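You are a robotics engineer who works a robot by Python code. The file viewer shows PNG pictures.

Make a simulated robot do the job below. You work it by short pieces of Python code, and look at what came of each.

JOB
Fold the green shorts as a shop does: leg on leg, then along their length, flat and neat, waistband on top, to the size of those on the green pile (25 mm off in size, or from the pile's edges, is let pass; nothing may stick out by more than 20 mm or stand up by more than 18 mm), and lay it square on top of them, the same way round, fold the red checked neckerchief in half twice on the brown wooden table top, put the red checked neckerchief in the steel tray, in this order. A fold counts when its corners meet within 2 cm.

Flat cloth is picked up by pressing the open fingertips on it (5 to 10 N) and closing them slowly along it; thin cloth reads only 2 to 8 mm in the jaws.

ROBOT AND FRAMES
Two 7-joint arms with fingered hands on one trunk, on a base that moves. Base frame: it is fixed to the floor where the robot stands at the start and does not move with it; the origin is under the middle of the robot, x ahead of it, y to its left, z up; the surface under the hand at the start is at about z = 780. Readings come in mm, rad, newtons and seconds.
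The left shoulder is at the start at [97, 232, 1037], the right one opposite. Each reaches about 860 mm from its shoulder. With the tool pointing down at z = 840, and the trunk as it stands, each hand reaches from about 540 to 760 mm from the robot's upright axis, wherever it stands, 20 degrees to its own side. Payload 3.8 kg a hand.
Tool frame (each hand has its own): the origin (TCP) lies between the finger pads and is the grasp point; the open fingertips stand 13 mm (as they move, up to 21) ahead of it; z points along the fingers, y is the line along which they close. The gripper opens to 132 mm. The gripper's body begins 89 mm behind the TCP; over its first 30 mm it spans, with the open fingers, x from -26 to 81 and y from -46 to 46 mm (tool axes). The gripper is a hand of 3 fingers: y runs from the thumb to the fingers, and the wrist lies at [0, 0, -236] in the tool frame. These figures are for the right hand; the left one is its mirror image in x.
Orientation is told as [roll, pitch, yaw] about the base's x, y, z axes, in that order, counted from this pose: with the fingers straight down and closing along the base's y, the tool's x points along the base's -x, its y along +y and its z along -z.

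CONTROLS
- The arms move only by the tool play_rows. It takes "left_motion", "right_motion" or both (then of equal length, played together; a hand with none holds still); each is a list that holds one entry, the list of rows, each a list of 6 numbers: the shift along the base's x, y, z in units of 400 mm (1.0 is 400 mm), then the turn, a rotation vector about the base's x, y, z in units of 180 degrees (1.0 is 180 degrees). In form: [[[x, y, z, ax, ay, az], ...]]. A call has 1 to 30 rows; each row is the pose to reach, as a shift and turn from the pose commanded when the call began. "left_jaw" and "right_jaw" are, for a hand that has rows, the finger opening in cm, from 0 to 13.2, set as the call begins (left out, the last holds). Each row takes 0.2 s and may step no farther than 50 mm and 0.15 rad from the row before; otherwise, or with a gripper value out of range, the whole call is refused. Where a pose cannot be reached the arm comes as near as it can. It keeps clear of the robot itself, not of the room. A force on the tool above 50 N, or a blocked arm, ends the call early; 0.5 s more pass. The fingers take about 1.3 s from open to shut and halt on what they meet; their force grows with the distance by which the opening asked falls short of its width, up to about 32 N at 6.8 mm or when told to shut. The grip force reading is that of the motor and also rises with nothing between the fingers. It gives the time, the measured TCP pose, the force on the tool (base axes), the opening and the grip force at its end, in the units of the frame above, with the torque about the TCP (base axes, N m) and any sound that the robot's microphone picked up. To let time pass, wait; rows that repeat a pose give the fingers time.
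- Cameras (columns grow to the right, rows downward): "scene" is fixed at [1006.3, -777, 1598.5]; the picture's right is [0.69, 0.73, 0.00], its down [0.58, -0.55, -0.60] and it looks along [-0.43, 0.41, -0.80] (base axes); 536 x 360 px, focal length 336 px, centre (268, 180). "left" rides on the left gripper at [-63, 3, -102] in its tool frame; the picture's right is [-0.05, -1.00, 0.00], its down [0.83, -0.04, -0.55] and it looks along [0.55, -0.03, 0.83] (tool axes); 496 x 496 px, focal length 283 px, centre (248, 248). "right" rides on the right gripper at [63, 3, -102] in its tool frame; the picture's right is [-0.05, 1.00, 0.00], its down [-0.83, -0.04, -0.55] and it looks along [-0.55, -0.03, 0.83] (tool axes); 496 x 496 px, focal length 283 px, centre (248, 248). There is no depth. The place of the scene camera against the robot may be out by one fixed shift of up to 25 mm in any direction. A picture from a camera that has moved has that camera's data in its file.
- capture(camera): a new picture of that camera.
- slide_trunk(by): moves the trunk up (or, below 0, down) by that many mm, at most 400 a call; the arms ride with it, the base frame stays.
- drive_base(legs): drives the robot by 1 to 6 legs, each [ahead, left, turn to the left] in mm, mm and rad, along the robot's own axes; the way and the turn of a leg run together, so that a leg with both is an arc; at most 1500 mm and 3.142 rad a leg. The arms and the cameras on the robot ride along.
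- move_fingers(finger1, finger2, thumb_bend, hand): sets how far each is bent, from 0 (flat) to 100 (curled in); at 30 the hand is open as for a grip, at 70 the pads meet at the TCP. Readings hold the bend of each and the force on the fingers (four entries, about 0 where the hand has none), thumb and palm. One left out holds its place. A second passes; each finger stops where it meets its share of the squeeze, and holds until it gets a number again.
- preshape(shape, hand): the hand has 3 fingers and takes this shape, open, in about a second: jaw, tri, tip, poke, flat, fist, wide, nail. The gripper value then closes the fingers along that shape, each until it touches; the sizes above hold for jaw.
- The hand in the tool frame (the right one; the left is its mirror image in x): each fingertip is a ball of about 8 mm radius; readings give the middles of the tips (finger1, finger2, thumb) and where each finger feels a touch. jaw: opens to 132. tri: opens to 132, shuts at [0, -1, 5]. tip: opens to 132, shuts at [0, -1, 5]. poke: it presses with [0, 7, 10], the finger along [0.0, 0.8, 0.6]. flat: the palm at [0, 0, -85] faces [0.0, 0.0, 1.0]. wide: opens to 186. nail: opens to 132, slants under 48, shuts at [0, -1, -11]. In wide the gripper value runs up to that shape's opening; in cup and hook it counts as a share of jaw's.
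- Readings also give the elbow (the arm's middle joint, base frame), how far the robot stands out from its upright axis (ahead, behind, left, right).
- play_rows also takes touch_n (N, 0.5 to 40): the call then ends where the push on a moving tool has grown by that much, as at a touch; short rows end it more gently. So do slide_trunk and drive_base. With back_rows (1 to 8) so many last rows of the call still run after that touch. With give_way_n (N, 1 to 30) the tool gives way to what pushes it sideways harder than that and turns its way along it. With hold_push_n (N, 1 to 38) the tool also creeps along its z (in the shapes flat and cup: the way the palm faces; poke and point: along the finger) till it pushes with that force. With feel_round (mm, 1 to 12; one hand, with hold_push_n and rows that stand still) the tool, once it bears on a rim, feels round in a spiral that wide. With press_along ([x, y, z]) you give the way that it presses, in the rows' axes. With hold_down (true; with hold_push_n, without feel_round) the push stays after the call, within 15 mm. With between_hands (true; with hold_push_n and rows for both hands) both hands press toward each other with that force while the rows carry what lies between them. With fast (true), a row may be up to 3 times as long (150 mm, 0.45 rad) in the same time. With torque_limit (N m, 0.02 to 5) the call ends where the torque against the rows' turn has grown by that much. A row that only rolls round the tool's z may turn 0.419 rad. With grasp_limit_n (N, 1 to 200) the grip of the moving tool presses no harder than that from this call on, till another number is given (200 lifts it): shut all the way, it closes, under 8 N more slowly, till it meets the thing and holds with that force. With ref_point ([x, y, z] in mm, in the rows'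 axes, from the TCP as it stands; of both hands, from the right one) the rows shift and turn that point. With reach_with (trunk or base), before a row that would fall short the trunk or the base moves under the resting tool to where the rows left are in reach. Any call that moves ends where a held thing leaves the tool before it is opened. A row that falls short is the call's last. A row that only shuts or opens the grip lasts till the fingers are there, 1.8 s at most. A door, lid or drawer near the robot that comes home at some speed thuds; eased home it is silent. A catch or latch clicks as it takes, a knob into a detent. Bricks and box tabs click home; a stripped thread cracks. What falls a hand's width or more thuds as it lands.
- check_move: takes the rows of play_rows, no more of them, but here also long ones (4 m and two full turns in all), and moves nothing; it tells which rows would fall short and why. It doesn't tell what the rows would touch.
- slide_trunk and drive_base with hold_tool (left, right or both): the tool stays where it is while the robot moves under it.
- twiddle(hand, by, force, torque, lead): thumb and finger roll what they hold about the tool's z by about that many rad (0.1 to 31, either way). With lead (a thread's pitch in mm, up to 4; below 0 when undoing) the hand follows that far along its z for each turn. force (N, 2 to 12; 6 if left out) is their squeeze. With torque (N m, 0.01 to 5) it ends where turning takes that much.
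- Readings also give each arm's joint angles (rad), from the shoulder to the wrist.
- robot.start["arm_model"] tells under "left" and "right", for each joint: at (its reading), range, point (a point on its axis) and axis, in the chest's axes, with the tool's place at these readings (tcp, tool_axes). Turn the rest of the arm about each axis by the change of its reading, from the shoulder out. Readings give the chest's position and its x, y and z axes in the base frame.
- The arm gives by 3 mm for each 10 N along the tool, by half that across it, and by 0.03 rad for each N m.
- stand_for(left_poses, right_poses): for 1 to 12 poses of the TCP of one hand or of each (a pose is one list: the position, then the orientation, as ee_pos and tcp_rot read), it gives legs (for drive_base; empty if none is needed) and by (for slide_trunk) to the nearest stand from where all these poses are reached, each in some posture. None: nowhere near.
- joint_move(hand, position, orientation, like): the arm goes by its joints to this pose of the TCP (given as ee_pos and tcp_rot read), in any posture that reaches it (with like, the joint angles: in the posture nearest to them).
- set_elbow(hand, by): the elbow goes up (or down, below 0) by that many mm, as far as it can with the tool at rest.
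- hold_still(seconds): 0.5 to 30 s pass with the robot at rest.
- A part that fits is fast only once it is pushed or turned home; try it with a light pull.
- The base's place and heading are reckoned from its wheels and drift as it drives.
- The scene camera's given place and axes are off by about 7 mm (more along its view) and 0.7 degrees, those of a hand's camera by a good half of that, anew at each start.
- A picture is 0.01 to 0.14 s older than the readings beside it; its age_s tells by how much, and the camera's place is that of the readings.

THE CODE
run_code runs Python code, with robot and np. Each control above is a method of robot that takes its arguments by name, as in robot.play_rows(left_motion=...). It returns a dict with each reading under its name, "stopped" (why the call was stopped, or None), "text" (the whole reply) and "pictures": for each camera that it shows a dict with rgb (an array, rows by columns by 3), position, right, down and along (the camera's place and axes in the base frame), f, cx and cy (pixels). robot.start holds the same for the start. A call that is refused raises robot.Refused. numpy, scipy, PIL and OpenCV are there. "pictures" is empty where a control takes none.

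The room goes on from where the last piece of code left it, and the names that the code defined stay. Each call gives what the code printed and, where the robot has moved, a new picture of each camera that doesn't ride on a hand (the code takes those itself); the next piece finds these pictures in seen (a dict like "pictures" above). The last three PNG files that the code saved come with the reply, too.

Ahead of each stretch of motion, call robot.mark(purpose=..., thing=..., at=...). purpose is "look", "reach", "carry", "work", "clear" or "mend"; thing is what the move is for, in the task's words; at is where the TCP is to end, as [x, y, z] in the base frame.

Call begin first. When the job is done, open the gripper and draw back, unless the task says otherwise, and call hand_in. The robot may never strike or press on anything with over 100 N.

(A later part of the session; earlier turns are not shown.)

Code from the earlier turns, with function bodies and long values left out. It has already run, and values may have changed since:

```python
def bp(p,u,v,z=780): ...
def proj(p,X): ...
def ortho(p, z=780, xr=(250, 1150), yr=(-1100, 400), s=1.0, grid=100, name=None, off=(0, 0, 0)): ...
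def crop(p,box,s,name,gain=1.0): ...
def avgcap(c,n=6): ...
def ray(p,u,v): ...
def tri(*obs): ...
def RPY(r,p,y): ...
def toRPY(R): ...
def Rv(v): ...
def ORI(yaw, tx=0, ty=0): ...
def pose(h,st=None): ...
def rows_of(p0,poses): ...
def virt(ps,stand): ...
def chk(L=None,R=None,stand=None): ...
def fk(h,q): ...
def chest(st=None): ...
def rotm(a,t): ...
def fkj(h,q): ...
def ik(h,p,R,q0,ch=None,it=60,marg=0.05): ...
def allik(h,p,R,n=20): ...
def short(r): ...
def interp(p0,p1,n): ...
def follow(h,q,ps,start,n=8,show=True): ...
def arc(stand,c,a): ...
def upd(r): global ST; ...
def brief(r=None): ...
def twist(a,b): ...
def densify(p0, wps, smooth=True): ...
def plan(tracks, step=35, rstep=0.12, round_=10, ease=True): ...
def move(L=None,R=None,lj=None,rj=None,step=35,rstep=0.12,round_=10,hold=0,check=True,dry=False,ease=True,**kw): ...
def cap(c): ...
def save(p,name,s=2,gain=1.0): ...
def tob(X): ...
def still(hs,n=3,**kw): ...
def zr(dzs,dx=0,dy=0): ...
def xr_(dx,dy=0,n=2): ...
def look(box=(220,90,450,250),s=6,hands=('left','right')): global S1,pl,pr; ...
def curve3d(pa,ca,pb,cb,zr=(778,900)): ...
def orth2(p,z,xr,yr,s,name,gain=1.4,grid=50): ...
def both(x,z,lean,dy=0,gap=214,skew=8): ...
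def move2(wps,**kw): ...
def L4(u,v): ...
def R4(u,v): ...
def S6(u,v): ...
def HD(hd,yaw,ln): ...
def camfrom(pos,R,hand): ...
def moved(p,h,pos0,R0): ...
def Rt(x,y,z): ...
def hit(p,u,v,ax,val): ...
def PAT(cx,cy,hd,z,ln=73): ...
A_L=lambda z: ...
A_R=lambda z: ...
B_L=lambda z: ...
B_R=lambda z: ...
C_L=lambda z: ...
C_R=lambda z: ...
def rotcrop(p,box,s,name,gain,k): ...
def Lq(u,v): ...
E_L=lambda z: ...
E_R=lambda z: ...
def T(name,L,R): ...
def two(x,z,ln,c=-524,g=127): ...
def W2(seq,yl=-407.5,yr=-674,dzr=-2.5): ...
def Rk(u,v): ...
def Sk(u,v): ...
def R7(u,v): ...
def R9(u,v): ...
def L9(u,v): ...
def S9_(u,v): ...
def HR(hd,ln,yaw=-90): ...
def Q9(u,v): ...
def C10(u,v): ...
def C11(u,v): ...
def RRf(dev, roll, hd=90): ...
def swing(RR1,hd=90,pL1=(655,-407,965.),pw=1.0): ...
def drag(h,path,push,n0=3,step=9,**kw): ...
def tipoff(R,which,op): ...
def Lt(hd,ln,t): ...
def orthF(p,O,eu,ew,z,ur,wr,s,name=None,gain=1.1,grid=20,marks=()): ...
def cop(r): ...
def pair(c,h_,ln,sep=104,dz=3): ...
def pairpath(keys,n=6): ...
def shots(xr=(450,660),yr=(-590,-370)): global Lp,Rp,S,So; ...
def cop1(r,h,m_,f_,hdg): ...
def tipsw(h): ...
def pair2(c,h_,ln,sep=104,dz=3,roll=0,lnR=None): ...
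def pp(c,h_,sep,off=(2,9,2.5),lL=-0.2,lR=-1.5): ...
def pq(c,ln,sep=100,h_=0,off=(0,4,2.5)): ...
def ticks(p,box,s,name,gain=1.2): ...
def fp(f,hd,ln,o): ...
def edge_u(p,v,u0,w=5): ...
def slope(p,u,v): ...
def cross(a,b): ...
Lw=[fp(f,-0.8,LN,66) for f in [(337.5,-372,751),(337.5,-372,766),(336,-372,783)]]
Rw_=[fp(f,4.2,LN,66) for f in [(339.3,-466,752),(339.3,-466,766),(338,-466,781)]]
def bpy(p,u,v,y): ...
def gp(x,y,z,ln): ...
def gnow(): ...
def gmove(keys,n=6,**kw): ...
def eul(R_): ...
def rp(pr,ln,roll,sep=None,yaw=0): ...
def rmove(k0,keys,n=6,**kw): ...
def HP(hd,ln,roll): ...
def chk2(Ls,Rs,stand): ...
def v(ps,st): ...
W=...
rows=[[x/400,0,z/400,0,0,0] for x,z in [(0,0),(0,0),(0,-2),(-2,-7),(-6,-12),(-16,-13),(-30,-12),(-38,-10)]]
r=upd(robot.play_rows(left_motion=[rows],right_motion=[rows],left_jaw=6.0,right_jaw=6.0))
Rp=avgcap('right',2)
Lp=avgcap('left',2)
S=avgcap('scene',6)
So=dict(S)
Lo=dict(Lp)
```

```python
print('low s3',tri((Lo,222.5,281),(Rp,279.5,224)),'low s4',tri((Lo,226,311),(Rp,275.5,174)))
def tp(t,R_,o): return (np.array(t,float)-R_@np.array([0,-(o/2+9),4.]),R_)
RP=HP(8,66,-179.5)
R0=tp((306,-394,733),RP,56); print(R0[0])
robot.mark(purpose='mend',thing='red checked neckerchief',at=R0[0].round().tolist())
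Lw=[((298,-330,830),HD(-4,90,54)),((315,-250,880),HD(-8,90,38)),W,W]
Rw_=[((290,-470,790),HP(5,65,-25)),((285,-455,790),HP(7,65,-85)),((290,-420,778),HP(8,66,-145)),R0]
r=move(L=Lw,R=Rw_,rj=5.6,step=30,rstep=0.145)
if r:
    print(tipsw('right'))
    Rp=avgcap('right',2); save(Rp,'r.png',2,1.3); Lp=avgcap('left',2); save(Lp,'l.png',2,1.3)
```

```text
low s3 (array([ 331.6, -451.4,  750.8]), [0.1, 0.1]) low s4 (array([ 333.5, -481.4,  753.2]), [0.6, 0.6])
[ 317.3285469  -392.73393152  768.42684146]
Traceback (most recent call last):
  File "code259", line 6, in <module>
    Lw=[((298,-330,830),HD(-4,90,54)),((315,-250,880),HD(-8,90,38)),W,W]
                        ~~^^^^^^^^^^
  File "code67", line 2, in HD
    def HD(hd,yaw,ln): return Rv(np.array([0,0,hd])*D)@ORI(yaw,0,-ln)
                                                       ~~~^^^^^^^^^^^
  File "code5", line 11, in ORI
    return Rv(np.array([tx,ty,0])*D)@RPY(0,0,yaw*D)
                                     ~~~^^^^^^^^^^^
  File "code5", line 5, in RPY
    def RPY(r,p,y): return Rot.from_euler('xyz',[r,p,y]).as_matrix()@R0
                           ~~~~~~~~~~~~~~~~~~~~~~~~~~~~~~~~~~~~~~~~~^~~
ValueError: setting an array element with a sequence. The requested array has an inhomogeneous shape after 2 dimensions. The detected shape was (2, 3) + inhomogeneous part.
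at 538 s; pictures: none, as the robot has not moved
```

```python
R0=np.diag([-1.,1,-1]); print(np.round(pose('right')[1]-HD(4.3,90,66.1),2))
Rpre=tp((306,-394,733),RP,56)
Lw=[((298,-330,830),HD(-4,90,54)),((315,-250,880),HD(-8,90,38)),W,W]
Rw_=[((290,-470,790),HP(5,65,-25)),((285,-455,790),HP(7,65,-85)),((288,-420,776),HP(8,66,-145)),Rpre]
r=move(L=Lw,R=Rw_,rj=5.6,step=30,rstep=0.145)
if r:
    print(tipsw('right'))
    Rp=avgcap('right',2); save(Rp,'r.png',2,1.3); Lp=avgcap('left',2); save(Lp,'l.png',2,1.3)
```

```text
[[ 0.  0.  0.]
 [ 0.  0.  0.]
 [-0. -0.  0.]]
CHECK 24 rows: right hand would fall short: row 24 (row 24: joint 5, 7 at its end (1 is at the shoulder); short by 2.0 mm and 2.286 rad; the last pose is in reach with the trunk moved by 50.0 mm; with reach_with the robot looks for a place from which the rows are in reach)
at 538 s; pictures: scene
```

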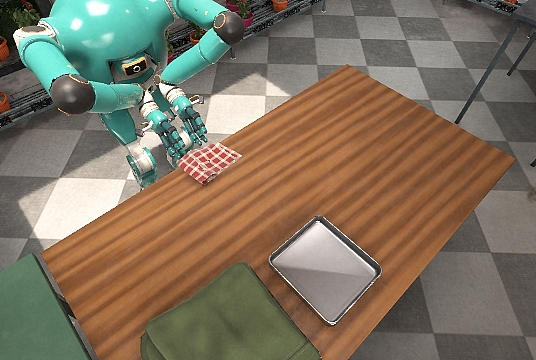

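```python
RP=HP(8,66,-171); Rpre=tp((306,-394,733),RP,56)
Rw_=[((290,-470,790),HP(5,65,-25)),((285,-455,790),HP(7,65,-85)),((288,-420,776),HP(8,66,-145)),Rpre]
r=move(L=Lw,R=Rw_,rj=5.6,step=30,rstep=0.145)
if r:
    print(tipsw('right'))
    Rp=avgcap('right',2); save(Rp,'r.png',2,1.3); Lp=avgcap('left',2); save(Lp,'l.png',2,1.3)
```

```text
stopped: None | t 543.4 []
left [330.7, -200.1, 899.9] [-30.    0.   79.8] F [0.8, -1.0, 0.0] open 59.8 gf 0.0 ff [0.0, 0.1, 0.1, 0.0, 0.1, 0.0] q [ 2.69  1.55 -2.03  2.25 -1.72  1.01  1.08]
right [318.0, -398.0, 768.3] [ 65.5   8.  -85.6] F [0.8, -2.9, -0.3] open 55.7 gf 0.1 ff [0.0, 0.0, 0.0, 0.1, 0.0, 0.1] q [ 2.6   0.14 -2.38  2.15 -2.54  1.46 -0.1 ]
base [-192.1, -429.3, 0.025] chest [-138.4, -427.7, 1025.7]
[[ 337.  -389.1  799.3]
 [ 339.2 -411.7  797.4]
 [ 306.3 -393.9  732.9]]
at 543 s; pictures: scene, r.png, l.png
```

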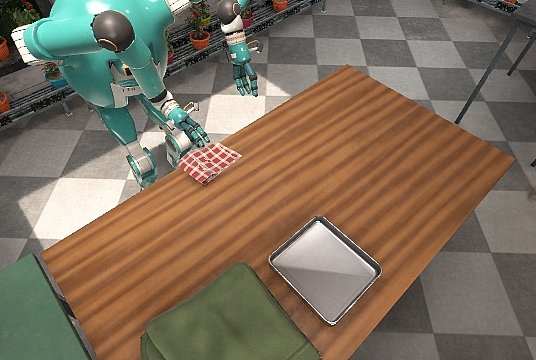

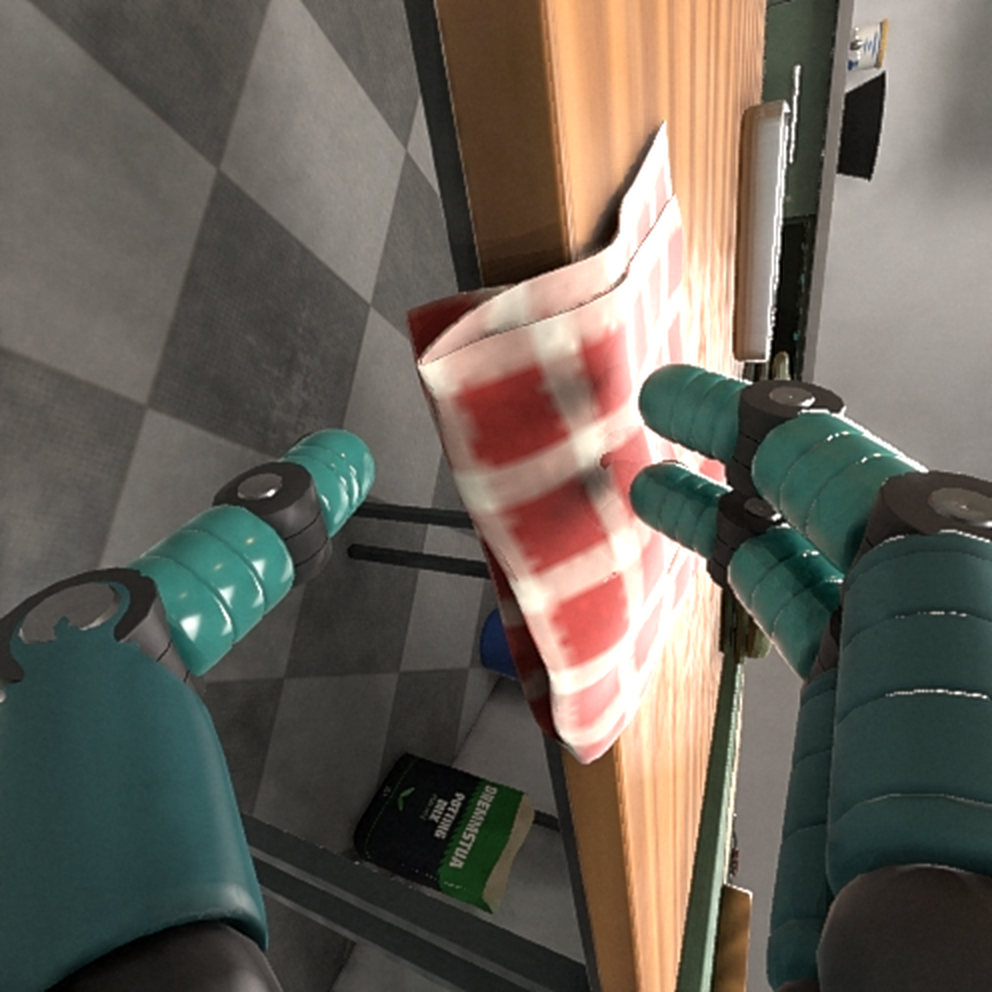

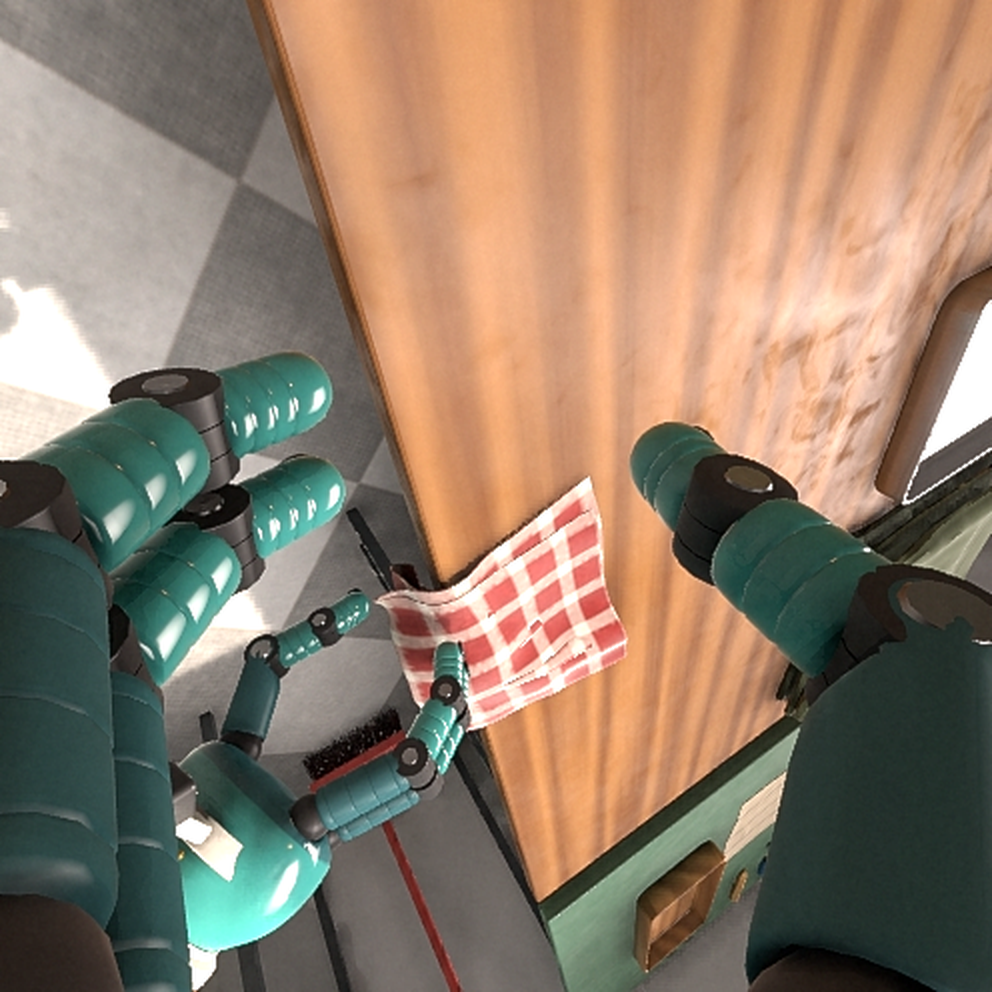

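```python
T_=tipsw('right')[2]; print(proj(Lp,T_)[0]*2, proj(Rp,T_)[0]*2)
print('thumb',tri((Lp,177.5,302),(Rp,170,233)),'Dup',tri((Lp,188.5,300),(Rp,209,181)),'Dlow',tri((Lp,196,283.5),(Rp,204,155)))
ticks(Lp,(150,265,250,345),10,'a.png',1.5)
```

```text
[359.4368066  610.48036734] [325.62024594 473.79085797]
thumb (array([ 306.5, -390.3,  734.1]), [3.3, 3.3]) Dup (array([ 316.5, -371.9,  754.5]), [1.5, 1.5]) Dlow (array([ 332.3, -364. ,  743.4]), [1.8, 1.8])
at 543 s; pictures: a.png
```

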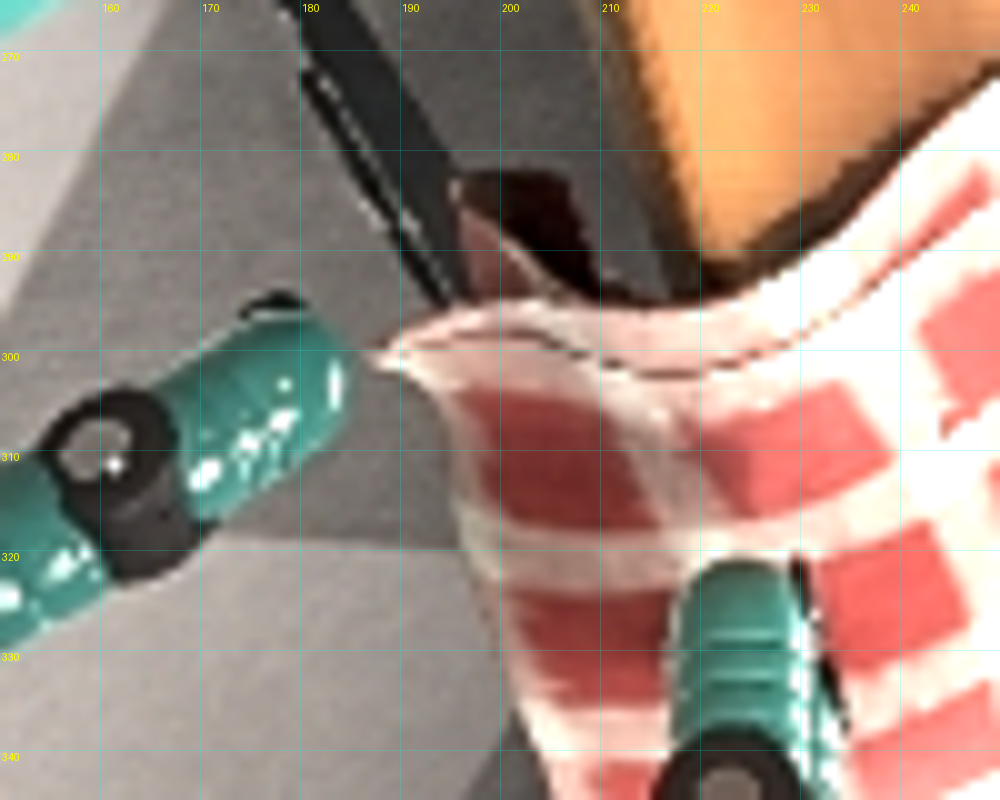

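```python
RP=HP(8,66,-178)
path=[(324,-392,735),(324.5,-392,748),(320,-392,761),(315,-392,774),(314,-392,780)]
r=move(R=[tp(t,RP,60) for t in path],rj=6.0,step=8,round_=3)
print(tipsw('right'))
Rp=avgcap('right',2); save(Rp,'r.png',2,1.3); Lp=avgcap('left',2); ticks(Lp,(150,230,320,370),6,'a.png',1.4)
```

```text
stopped: None | t 545.8 []
left [330.8, -200.1, 899.8] [-30.    0.   79.8] F [0.7, -1.1, -0.2] open 59.8 gf 0.0 ff [0.0, 0.0, 0.1, 0.0, 0.1, 0.0] q [ 2.68  1.55 -2.04  2.25 -1.72  1.01  1.08]
right [326.4, -392.3, 816.7] [ 66.1   2.3 -83. ] F [0.9, -3.1, -0.4] open 59.2 gf 0.1 ff [0.0, 0.1, 0.0, 0.0, 0.0, 0.1] q [ 2.62  0.32 -2.25  2.2  -2.54  1.48 -0.4 ]
base [-192.1, -429.3, 0.025] chest [-138.5, -427.7, 1026.6]
[[ 344.7 -379.3  850. ]
 [ 347.6 -403.2  847.9]
 [ 314.5 -392.4  779.6]]
at 546 s; pictures: scene, r.png, a.png
```

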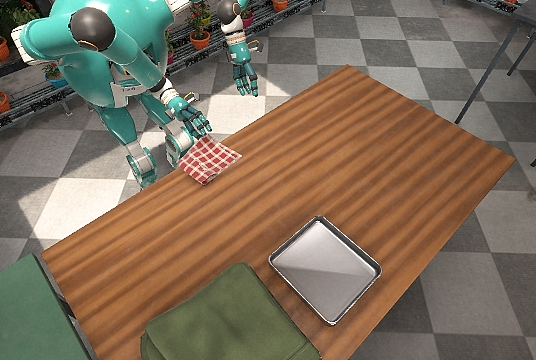

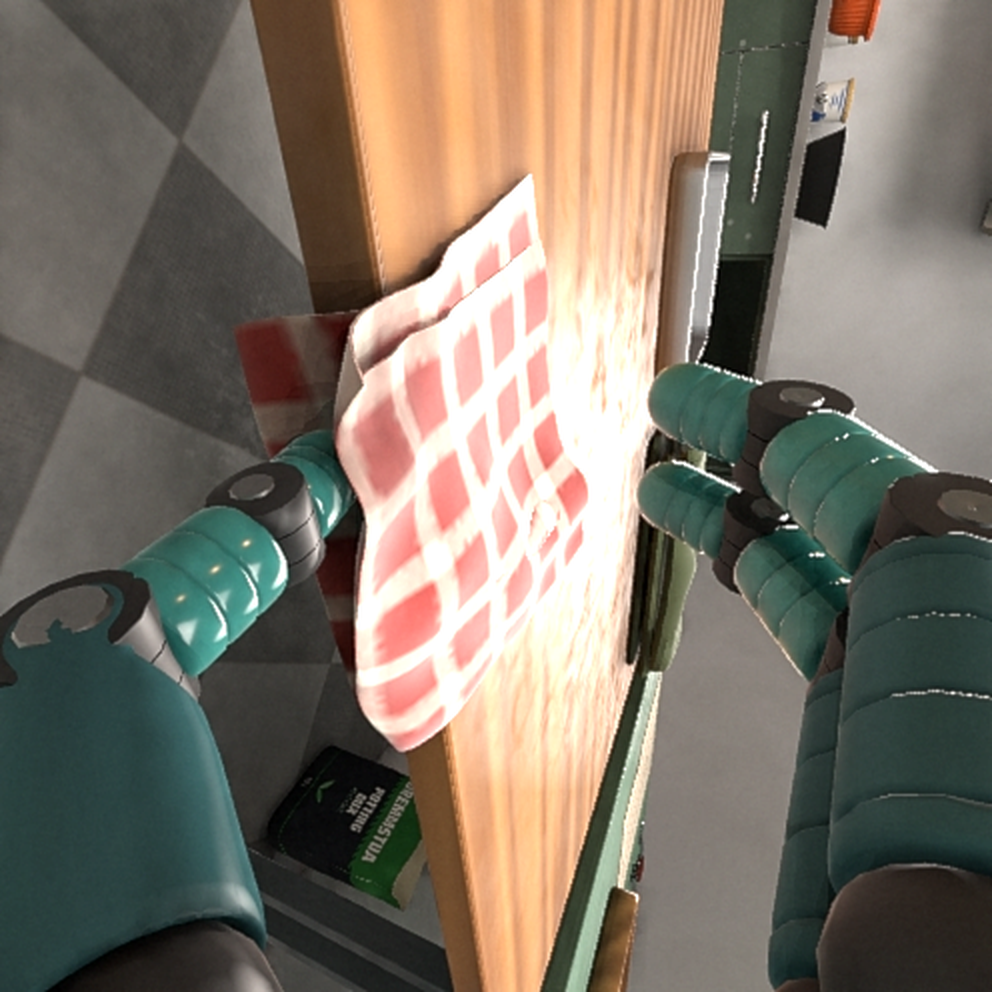

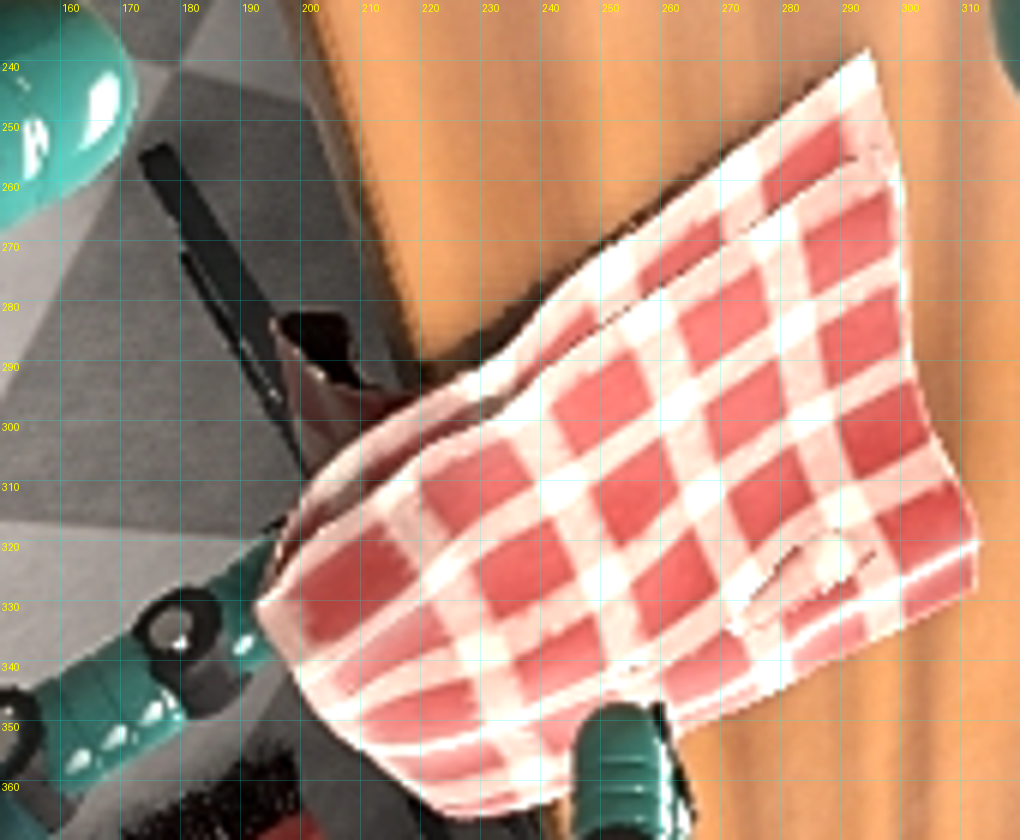

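```python
r=move(R=[tp((335,-393,784),RP,60)],step=8)
print(tipsw('right'))
Rp=avgcap('right',2); save(Rp,'r.png',2,1.3); Lp=avgcap('left',2); ticks(Lp,(150,230,320,370),6,'a.png',1.4)
```

```text
stopped: None | t 547.1 []
left [330.7, -200.1, 899.8] [-30.    0.   79.8] F [0.7, -0.9, -0.2] open 59.8 gf 0.1 ff [0.0, 0.0, 0.0, 0.0, 0.1, 0.0] q [ 2.68  1.55 -2.03  2.25 -1.72  1.01  1.08]
right [346.8, -392.5, 821.4] [ 66.    1.6 -82.5] F [0.8, -3.2, -0.3] open 59.2 gf 0.0 ff [0.1, 0.1, 0.0, 0.1, 0.0, 0.0] q [ 2.59  0.39 -2.23  2.16 -2.58  1.45 -0.5 ]
base [-192.1, -429.3, 0.025] chest [-138.4, -427.6, 1026.1]
[[ 364.9 -378.9  854.5]
 [ 368.  -402.8  852.8]
 [ 335.  -393.1  784.3]]
at 547 s; pictures: scene, r.png, a.png
```

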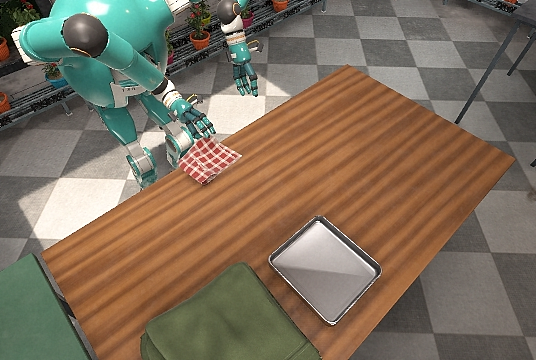

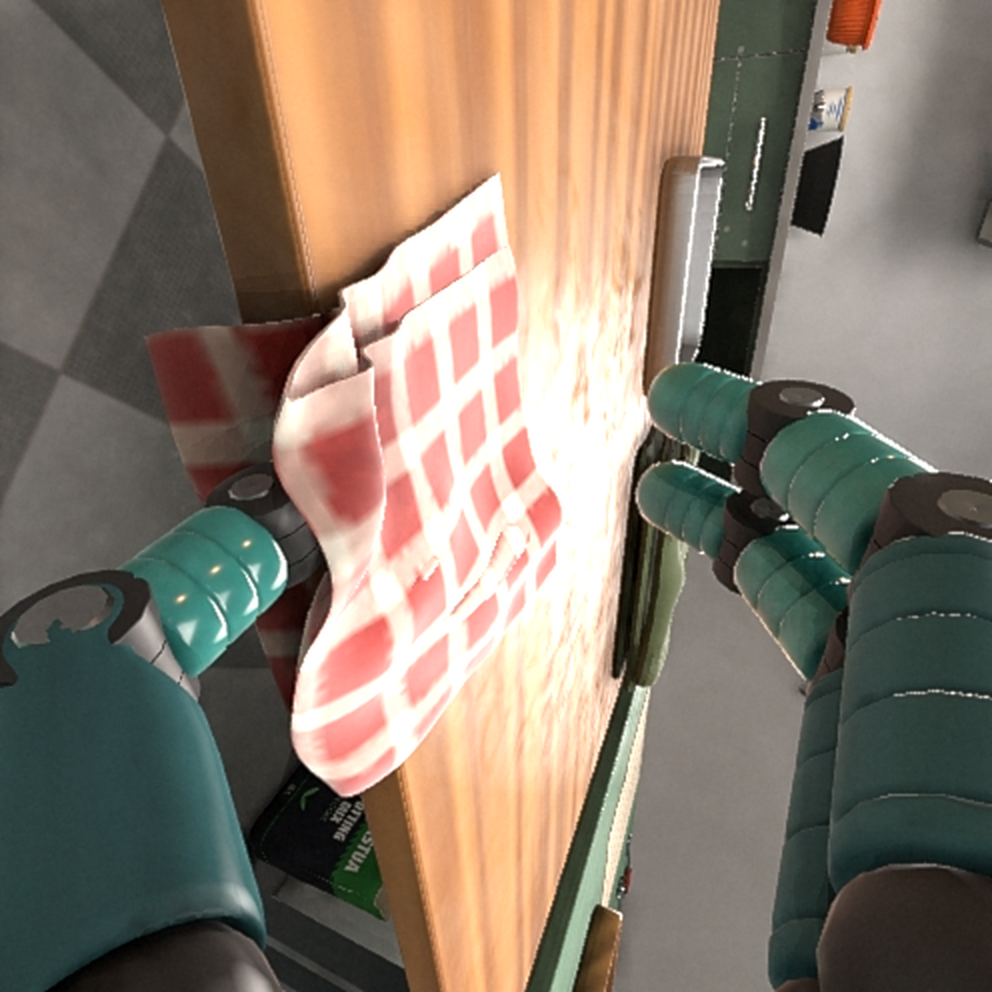

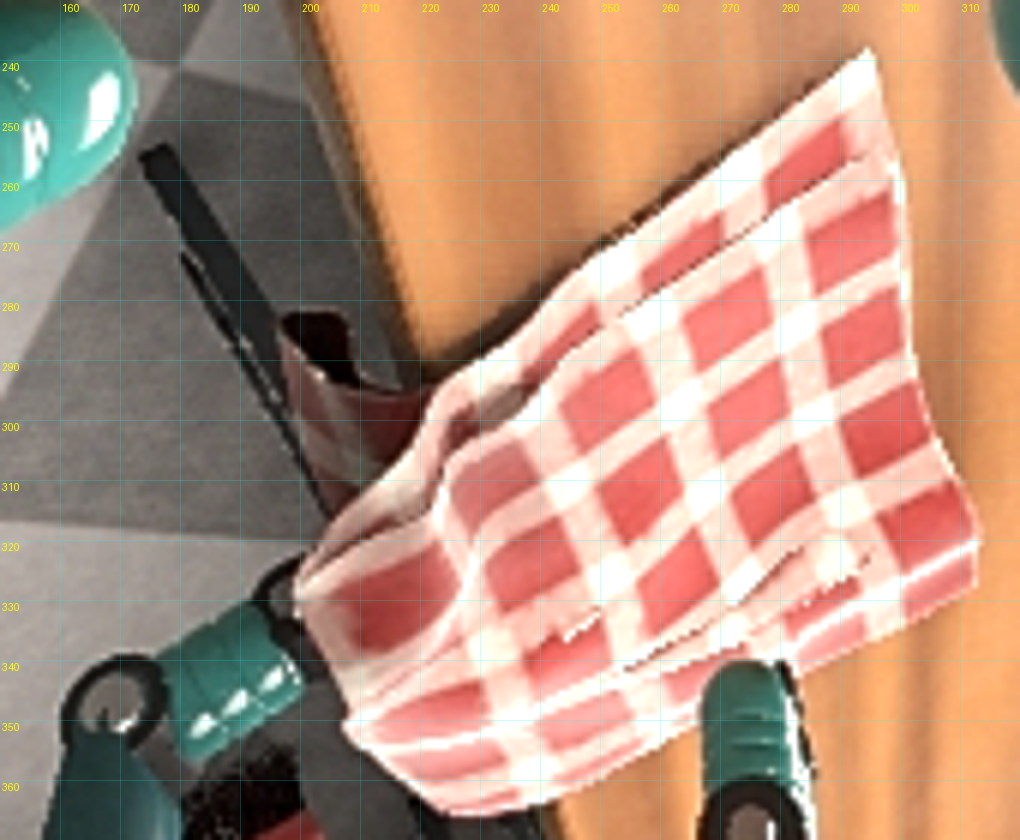

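```python
t=np.arange(1,8)*0.2
k=np.interp(t,[0,0.3,1.0,2],[0,0,1,1])
rows=[[-5*a/400,0,-14*a/400,0,0,0] for a in k]
r=upd(robot.play_rows(right_motion=[rows],right_jaw=0,grasp_limit_n=15)); brief(r)
print(tipsw('right'))
Rp=cap('right'); save(Rp,'r.png',2,1.3); Lp=cap('left'); ticks(Lp,(150,230,320,370),6,'a.png',1.4)
```

```text
stopped: None | t 550.7 []
left [330.8, -200.1, 899.8] [-30.    0.   79.8] F [0.6, -1.1, -0.3] open 59.8 gf 0.0 ff [0.1, 0.1, 0.0, 0.0, 0.1, 0.0] q [ 2.68  1.55 -2.04  2.25 -1.72  1.01  1.08]
right [341.5, -392.5, 806.9] [ 66.    1.6 -82.5] F [0.7, -3.1, -0.3] open 0.0 gf 15.3 ff [0.0, 0.0, 0.1, 0.0, 0.1, 0.0] q [ 2.56  0.36 -2.24  2.15 -2.59  1.48 -0.48]
base [-192.1, -429.3, 0.025] chest [-138.4, -427.6, 1026.1]
[[ 346.1 -379.9  808.9]
 [ 350.9 -403.6  810. ]
 [ 341.6 -392.3  796.8]]
at 551 s; pictures: scene, r.png, a.png
```

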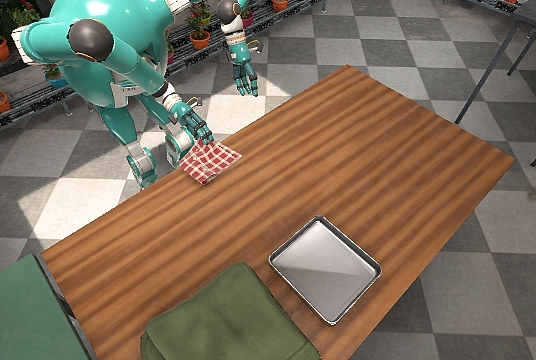

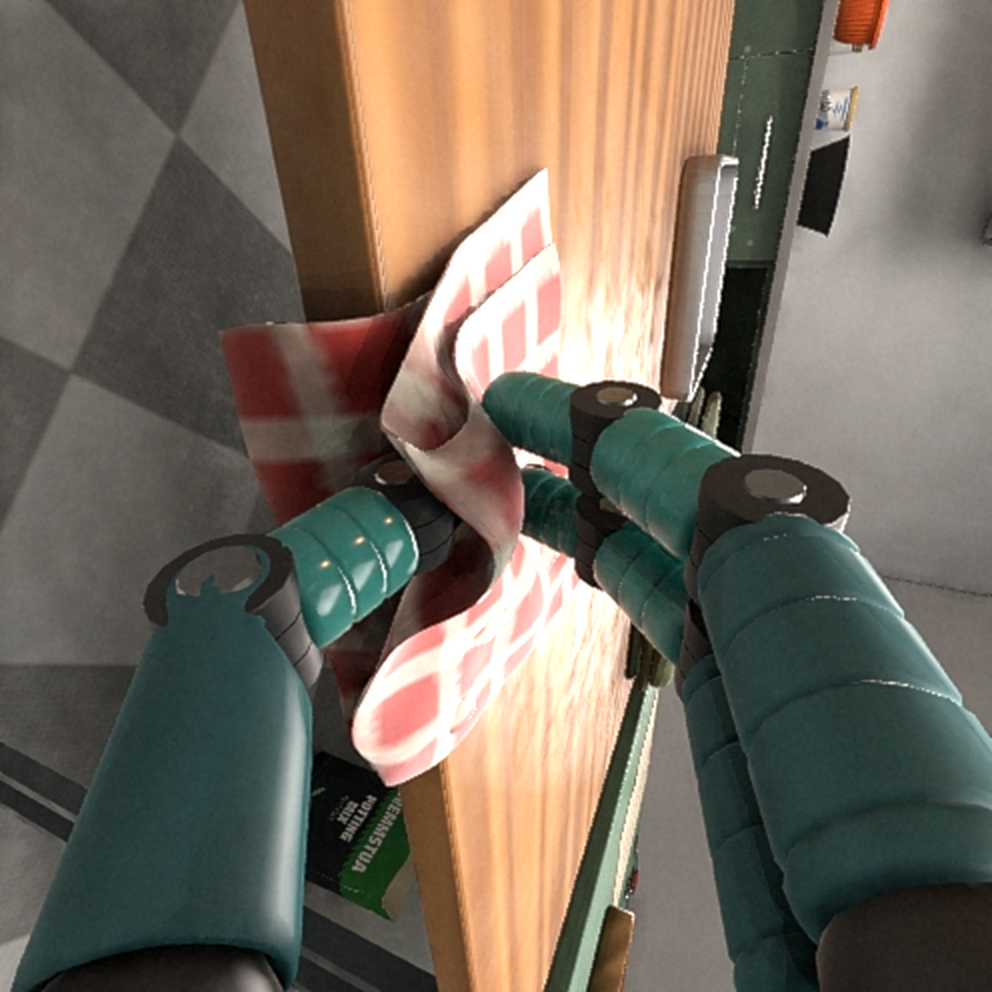

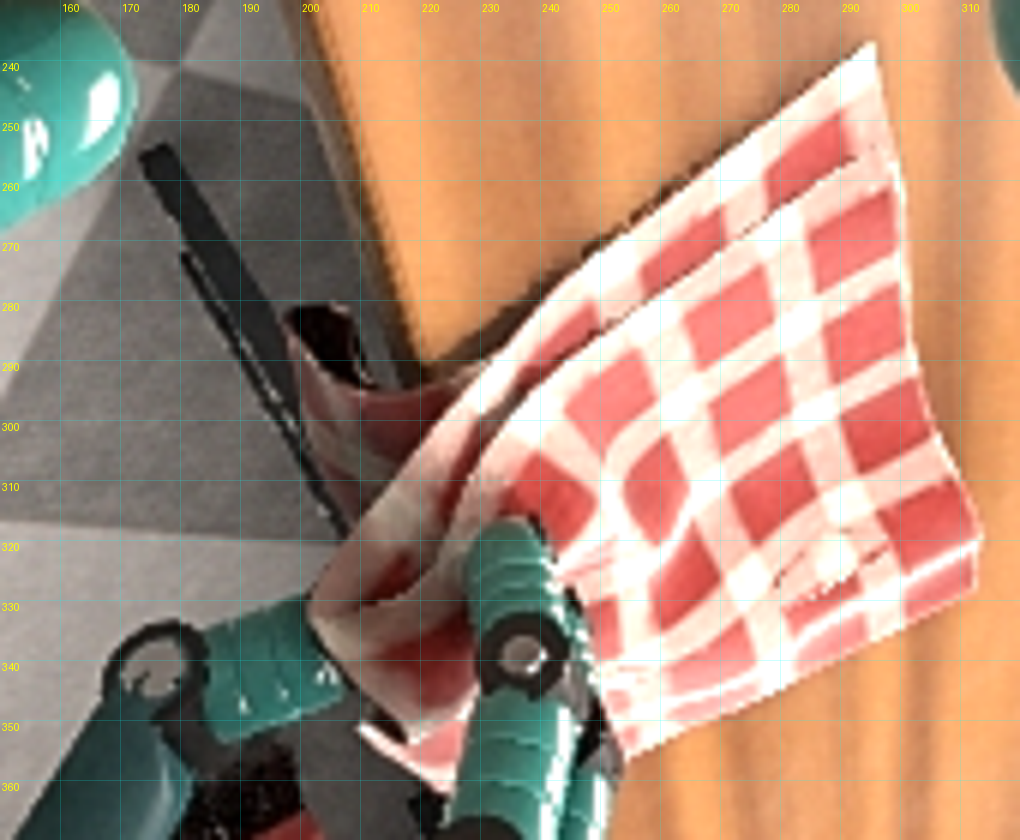

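```python
shots(xr=(280,620),yr=(-680,-240))
brief()
```

```text
left [330.8, -200.1, 899.8] [-30.    0.   79.8] F [0.6, -1.1, -0.3] open 59.8 gf 0.0 ff [0.1, 0.1, 0.0, 0.0, 0.1, 0.0] q [ 2.68  1.55 -2.04  2.25 -1.72  1.01  1.08]
right [341.5, -392.5, 806.9] [ 66.    1.6 -82.5] F [0.7, -3.1, -0.3] open 0.0 gf 15.3 ff [0.0, 0.0, 0.1, 0.0, 0.1, 0.0] q [ 2.56  0.36 -2.24  2.15 -2.59  1.48 -0.48]
base [-192.1, -429.3, 0.025] chest [-138.4, -427.6, 1026.1]
at 551 s; pictures: r.png, l.png
```

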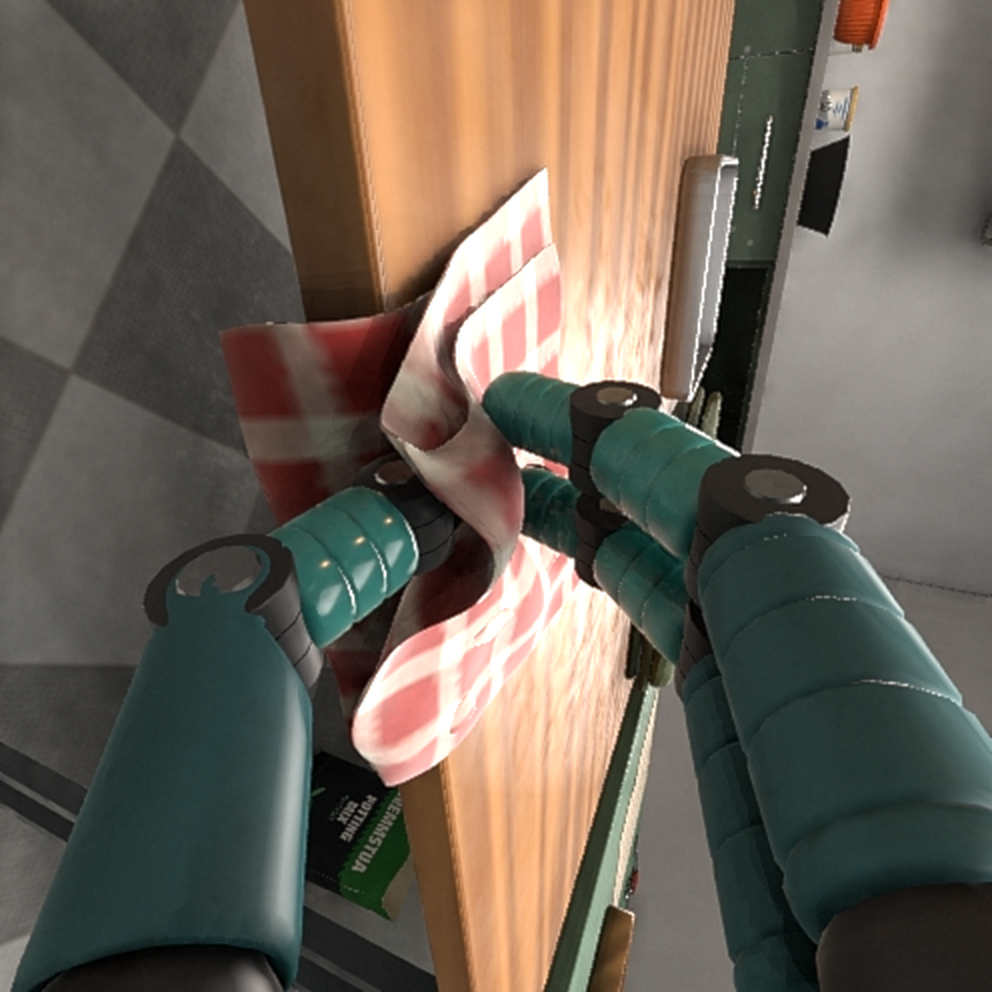

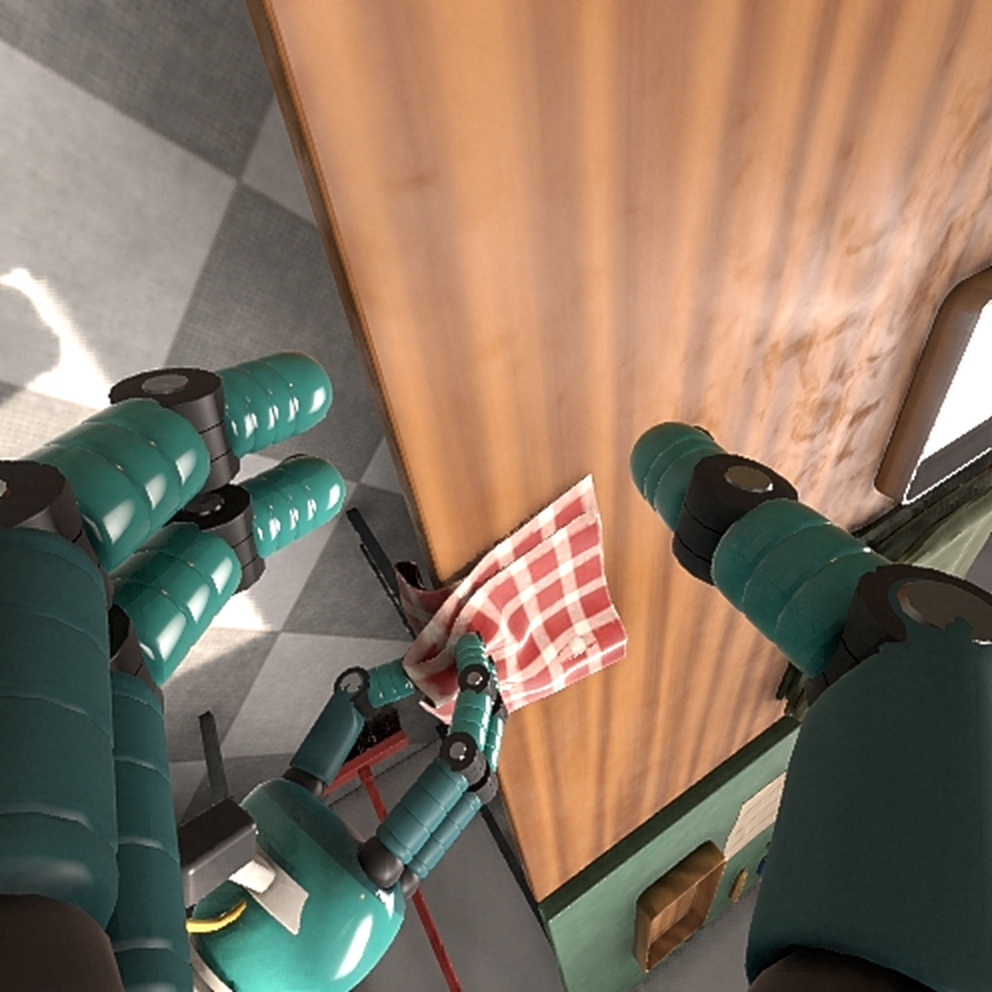

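```python
Rw=[((343,-412,845),HP(9,65,-152)),((345,-452,877),HP(10,63,-122)),((347,-508,891),HP(10,61,-88)),((348,-550,883),HP(8,58,-56)),((348,-578,866),HP(5,57,-28))]
Lw=[((322,-215,890),HD(-10,90,34)),((308,-245,868),HD(-9,90,42)),((297,-290,838),HD(-7,90,51)),((290,-335,810),HD(-5,90,59)),((288,-365,792),HD(-3,90,64))]
Rw=[(np.array(p,float),R_) for p,R_ in Rw];Lw=[(np.array(p,float),R_) for p,R_ in Lw]
move(L=Lw,R=Rw,dry=True,step=25,rstep=0.125)
```

```text
CHECK 23 rows: left hand would fall short: row 10, 11, 12, 13, 14, 15, 16, 17, 18, 19, 20, 21, 22 (row 10: joint 4 at its end (1 is at the shoulder); short by 7.0 mm and 0.017 rad; the last pose is in reach with the trunk moved by 50.0 mm; with reach_with the robot looks for a place from which the rows are in reach)
at 551 s; pictures: scene
```

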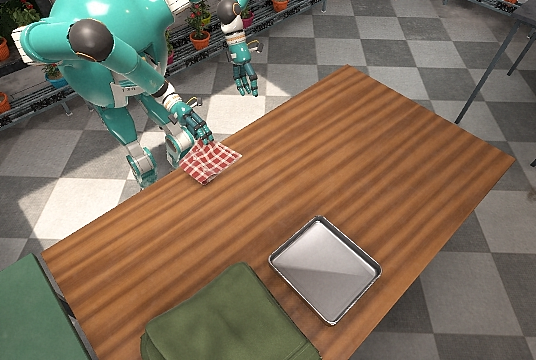

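```python
A=lambda W_:[(np.array(p,float),R_) for p,R_ in W_]
for Lw in [
 [((330,-225,885),HD(-10,90,32)),((325,-260,860),HD(-9,90,38)),((312,-300,830),HD(-7,90,46)),((298,-338,805),HD(-5,90,55)),((292,-365,790),HD(-3,90,62))],
 [((330,-225,885),HD(-10,90,32)),((328,-260,860),HD(-9,90,36)),((318,-300,830),HD(-7,90,43)),((306,-338,805),HD(-5,90,53)),((302,-368,785),HD(-3,90,64))],
 [((330,-225,880),HD(-10,90,32)),((322,-255,850),HD(-9,90,36)),((312,-290,820),HD(-7,90,43)),((303,-330,795),HD(-5,90,53)),((302,-375,778),HD(-3,90,64))]]:
    move(L=A(Lw),R=Rw,dry=True,step=25,rstep=0.125)
```

```text
CHECK 23 rows: every row is in reach
CHECK 23 rows: every row is in reach
CHECK 23 rows: every row is in reach
at 551 s; pictures: scene
```

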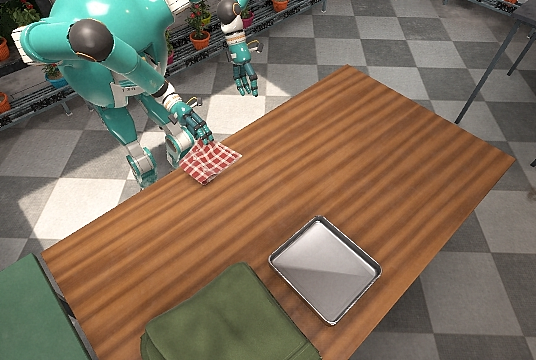

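```python
robot.mark(purpose='mend',thing='red checked neckerchief',at=[348,-578,866])
r=move(L=A(Lw),R=Rw,step=25,rstep=0.125,lj=6.2)
shots(xr=(280,620),yr=(-720,-280))
print(tipsw('left'),tipsw('right'))
```

```text
stopped: None | t 555.8 []
left [301.9, -375.0, 778.1] [-64.1   0.1  87.2] F [0.1, 0.2, -0.1] open 61.4 gf 0.0 ff [0.0, 0.0, 0.0, 0.1, 0.1, 0.0] q [ 2.19  0.61 -2.06  2.34 -2.84  1.78  2.4 ]
right [348.3, -577.7, 866.6] [-53.4  23.3 111.4] F [0.7, -0.4, 0.1] open 0.0 gf 14.9 ff [0.0, 0.0, 0.0, 0.0, 0.0, 0.1] q [ 2.47  1.27 -2.1   2.51 -2.7   1.29  1.57]
base [-192.1, -429.2, 0.025] chest [-138.5, -427.6, 1026.8]
[[ 289.7 -362.2  741.3]
 [ 289.5 -386.3  741.4]
 [ 323.2 -376.4  812.3]] [[ 354.7 -589.6  865.6]
 [ 346.4 -569.4  855.4]
 [ 355.9 -572.9  870.6]]
at 556 s; pictures: scene, r.png, l.png
```

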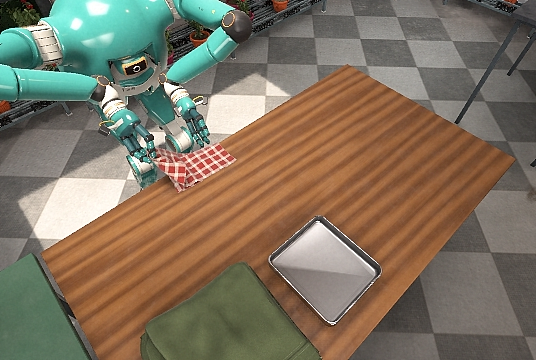

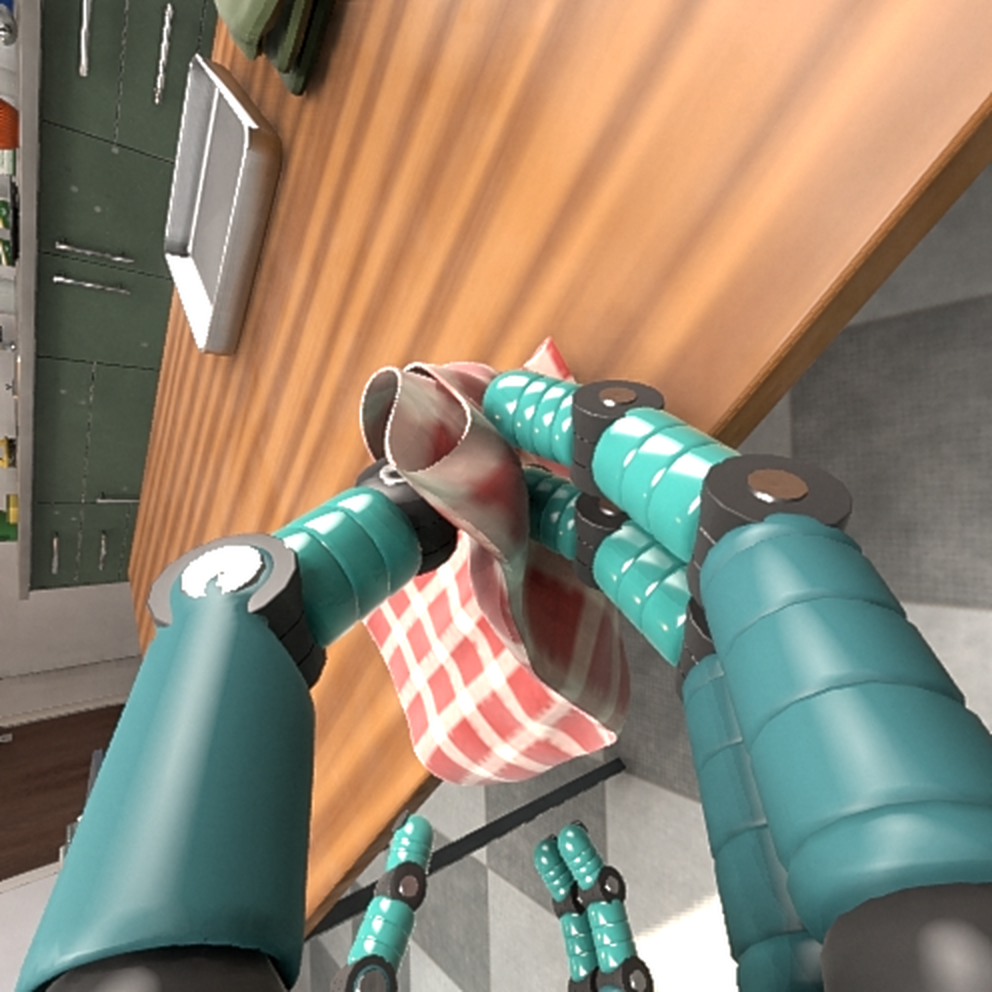

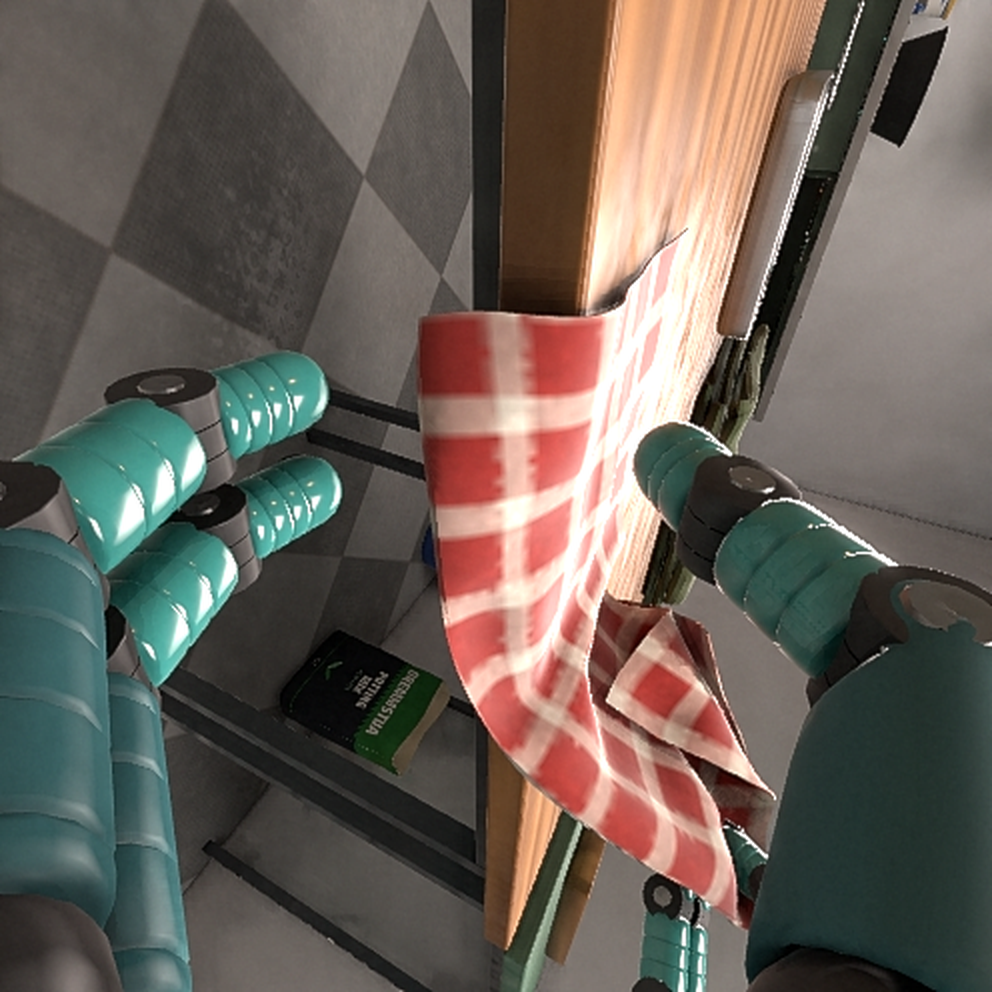

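```python
Rq=dict(Rp); Rq['position']=np.array(Rp['position'])+[0,7,2]
print('D tip',tri((Lp,210,158.5),(Rq,308.5,370)))
ticks(Lp,(180,100,400,400),4,'a.png',1.1); ticks(Rp,(170,250,340,410),6,'b.png',1.1)
```

```text
D tip (array([ 336.4, -382.3,  708.6]), [30.0, 30.0])
at 556 s; pictures: a.png, b.png
```

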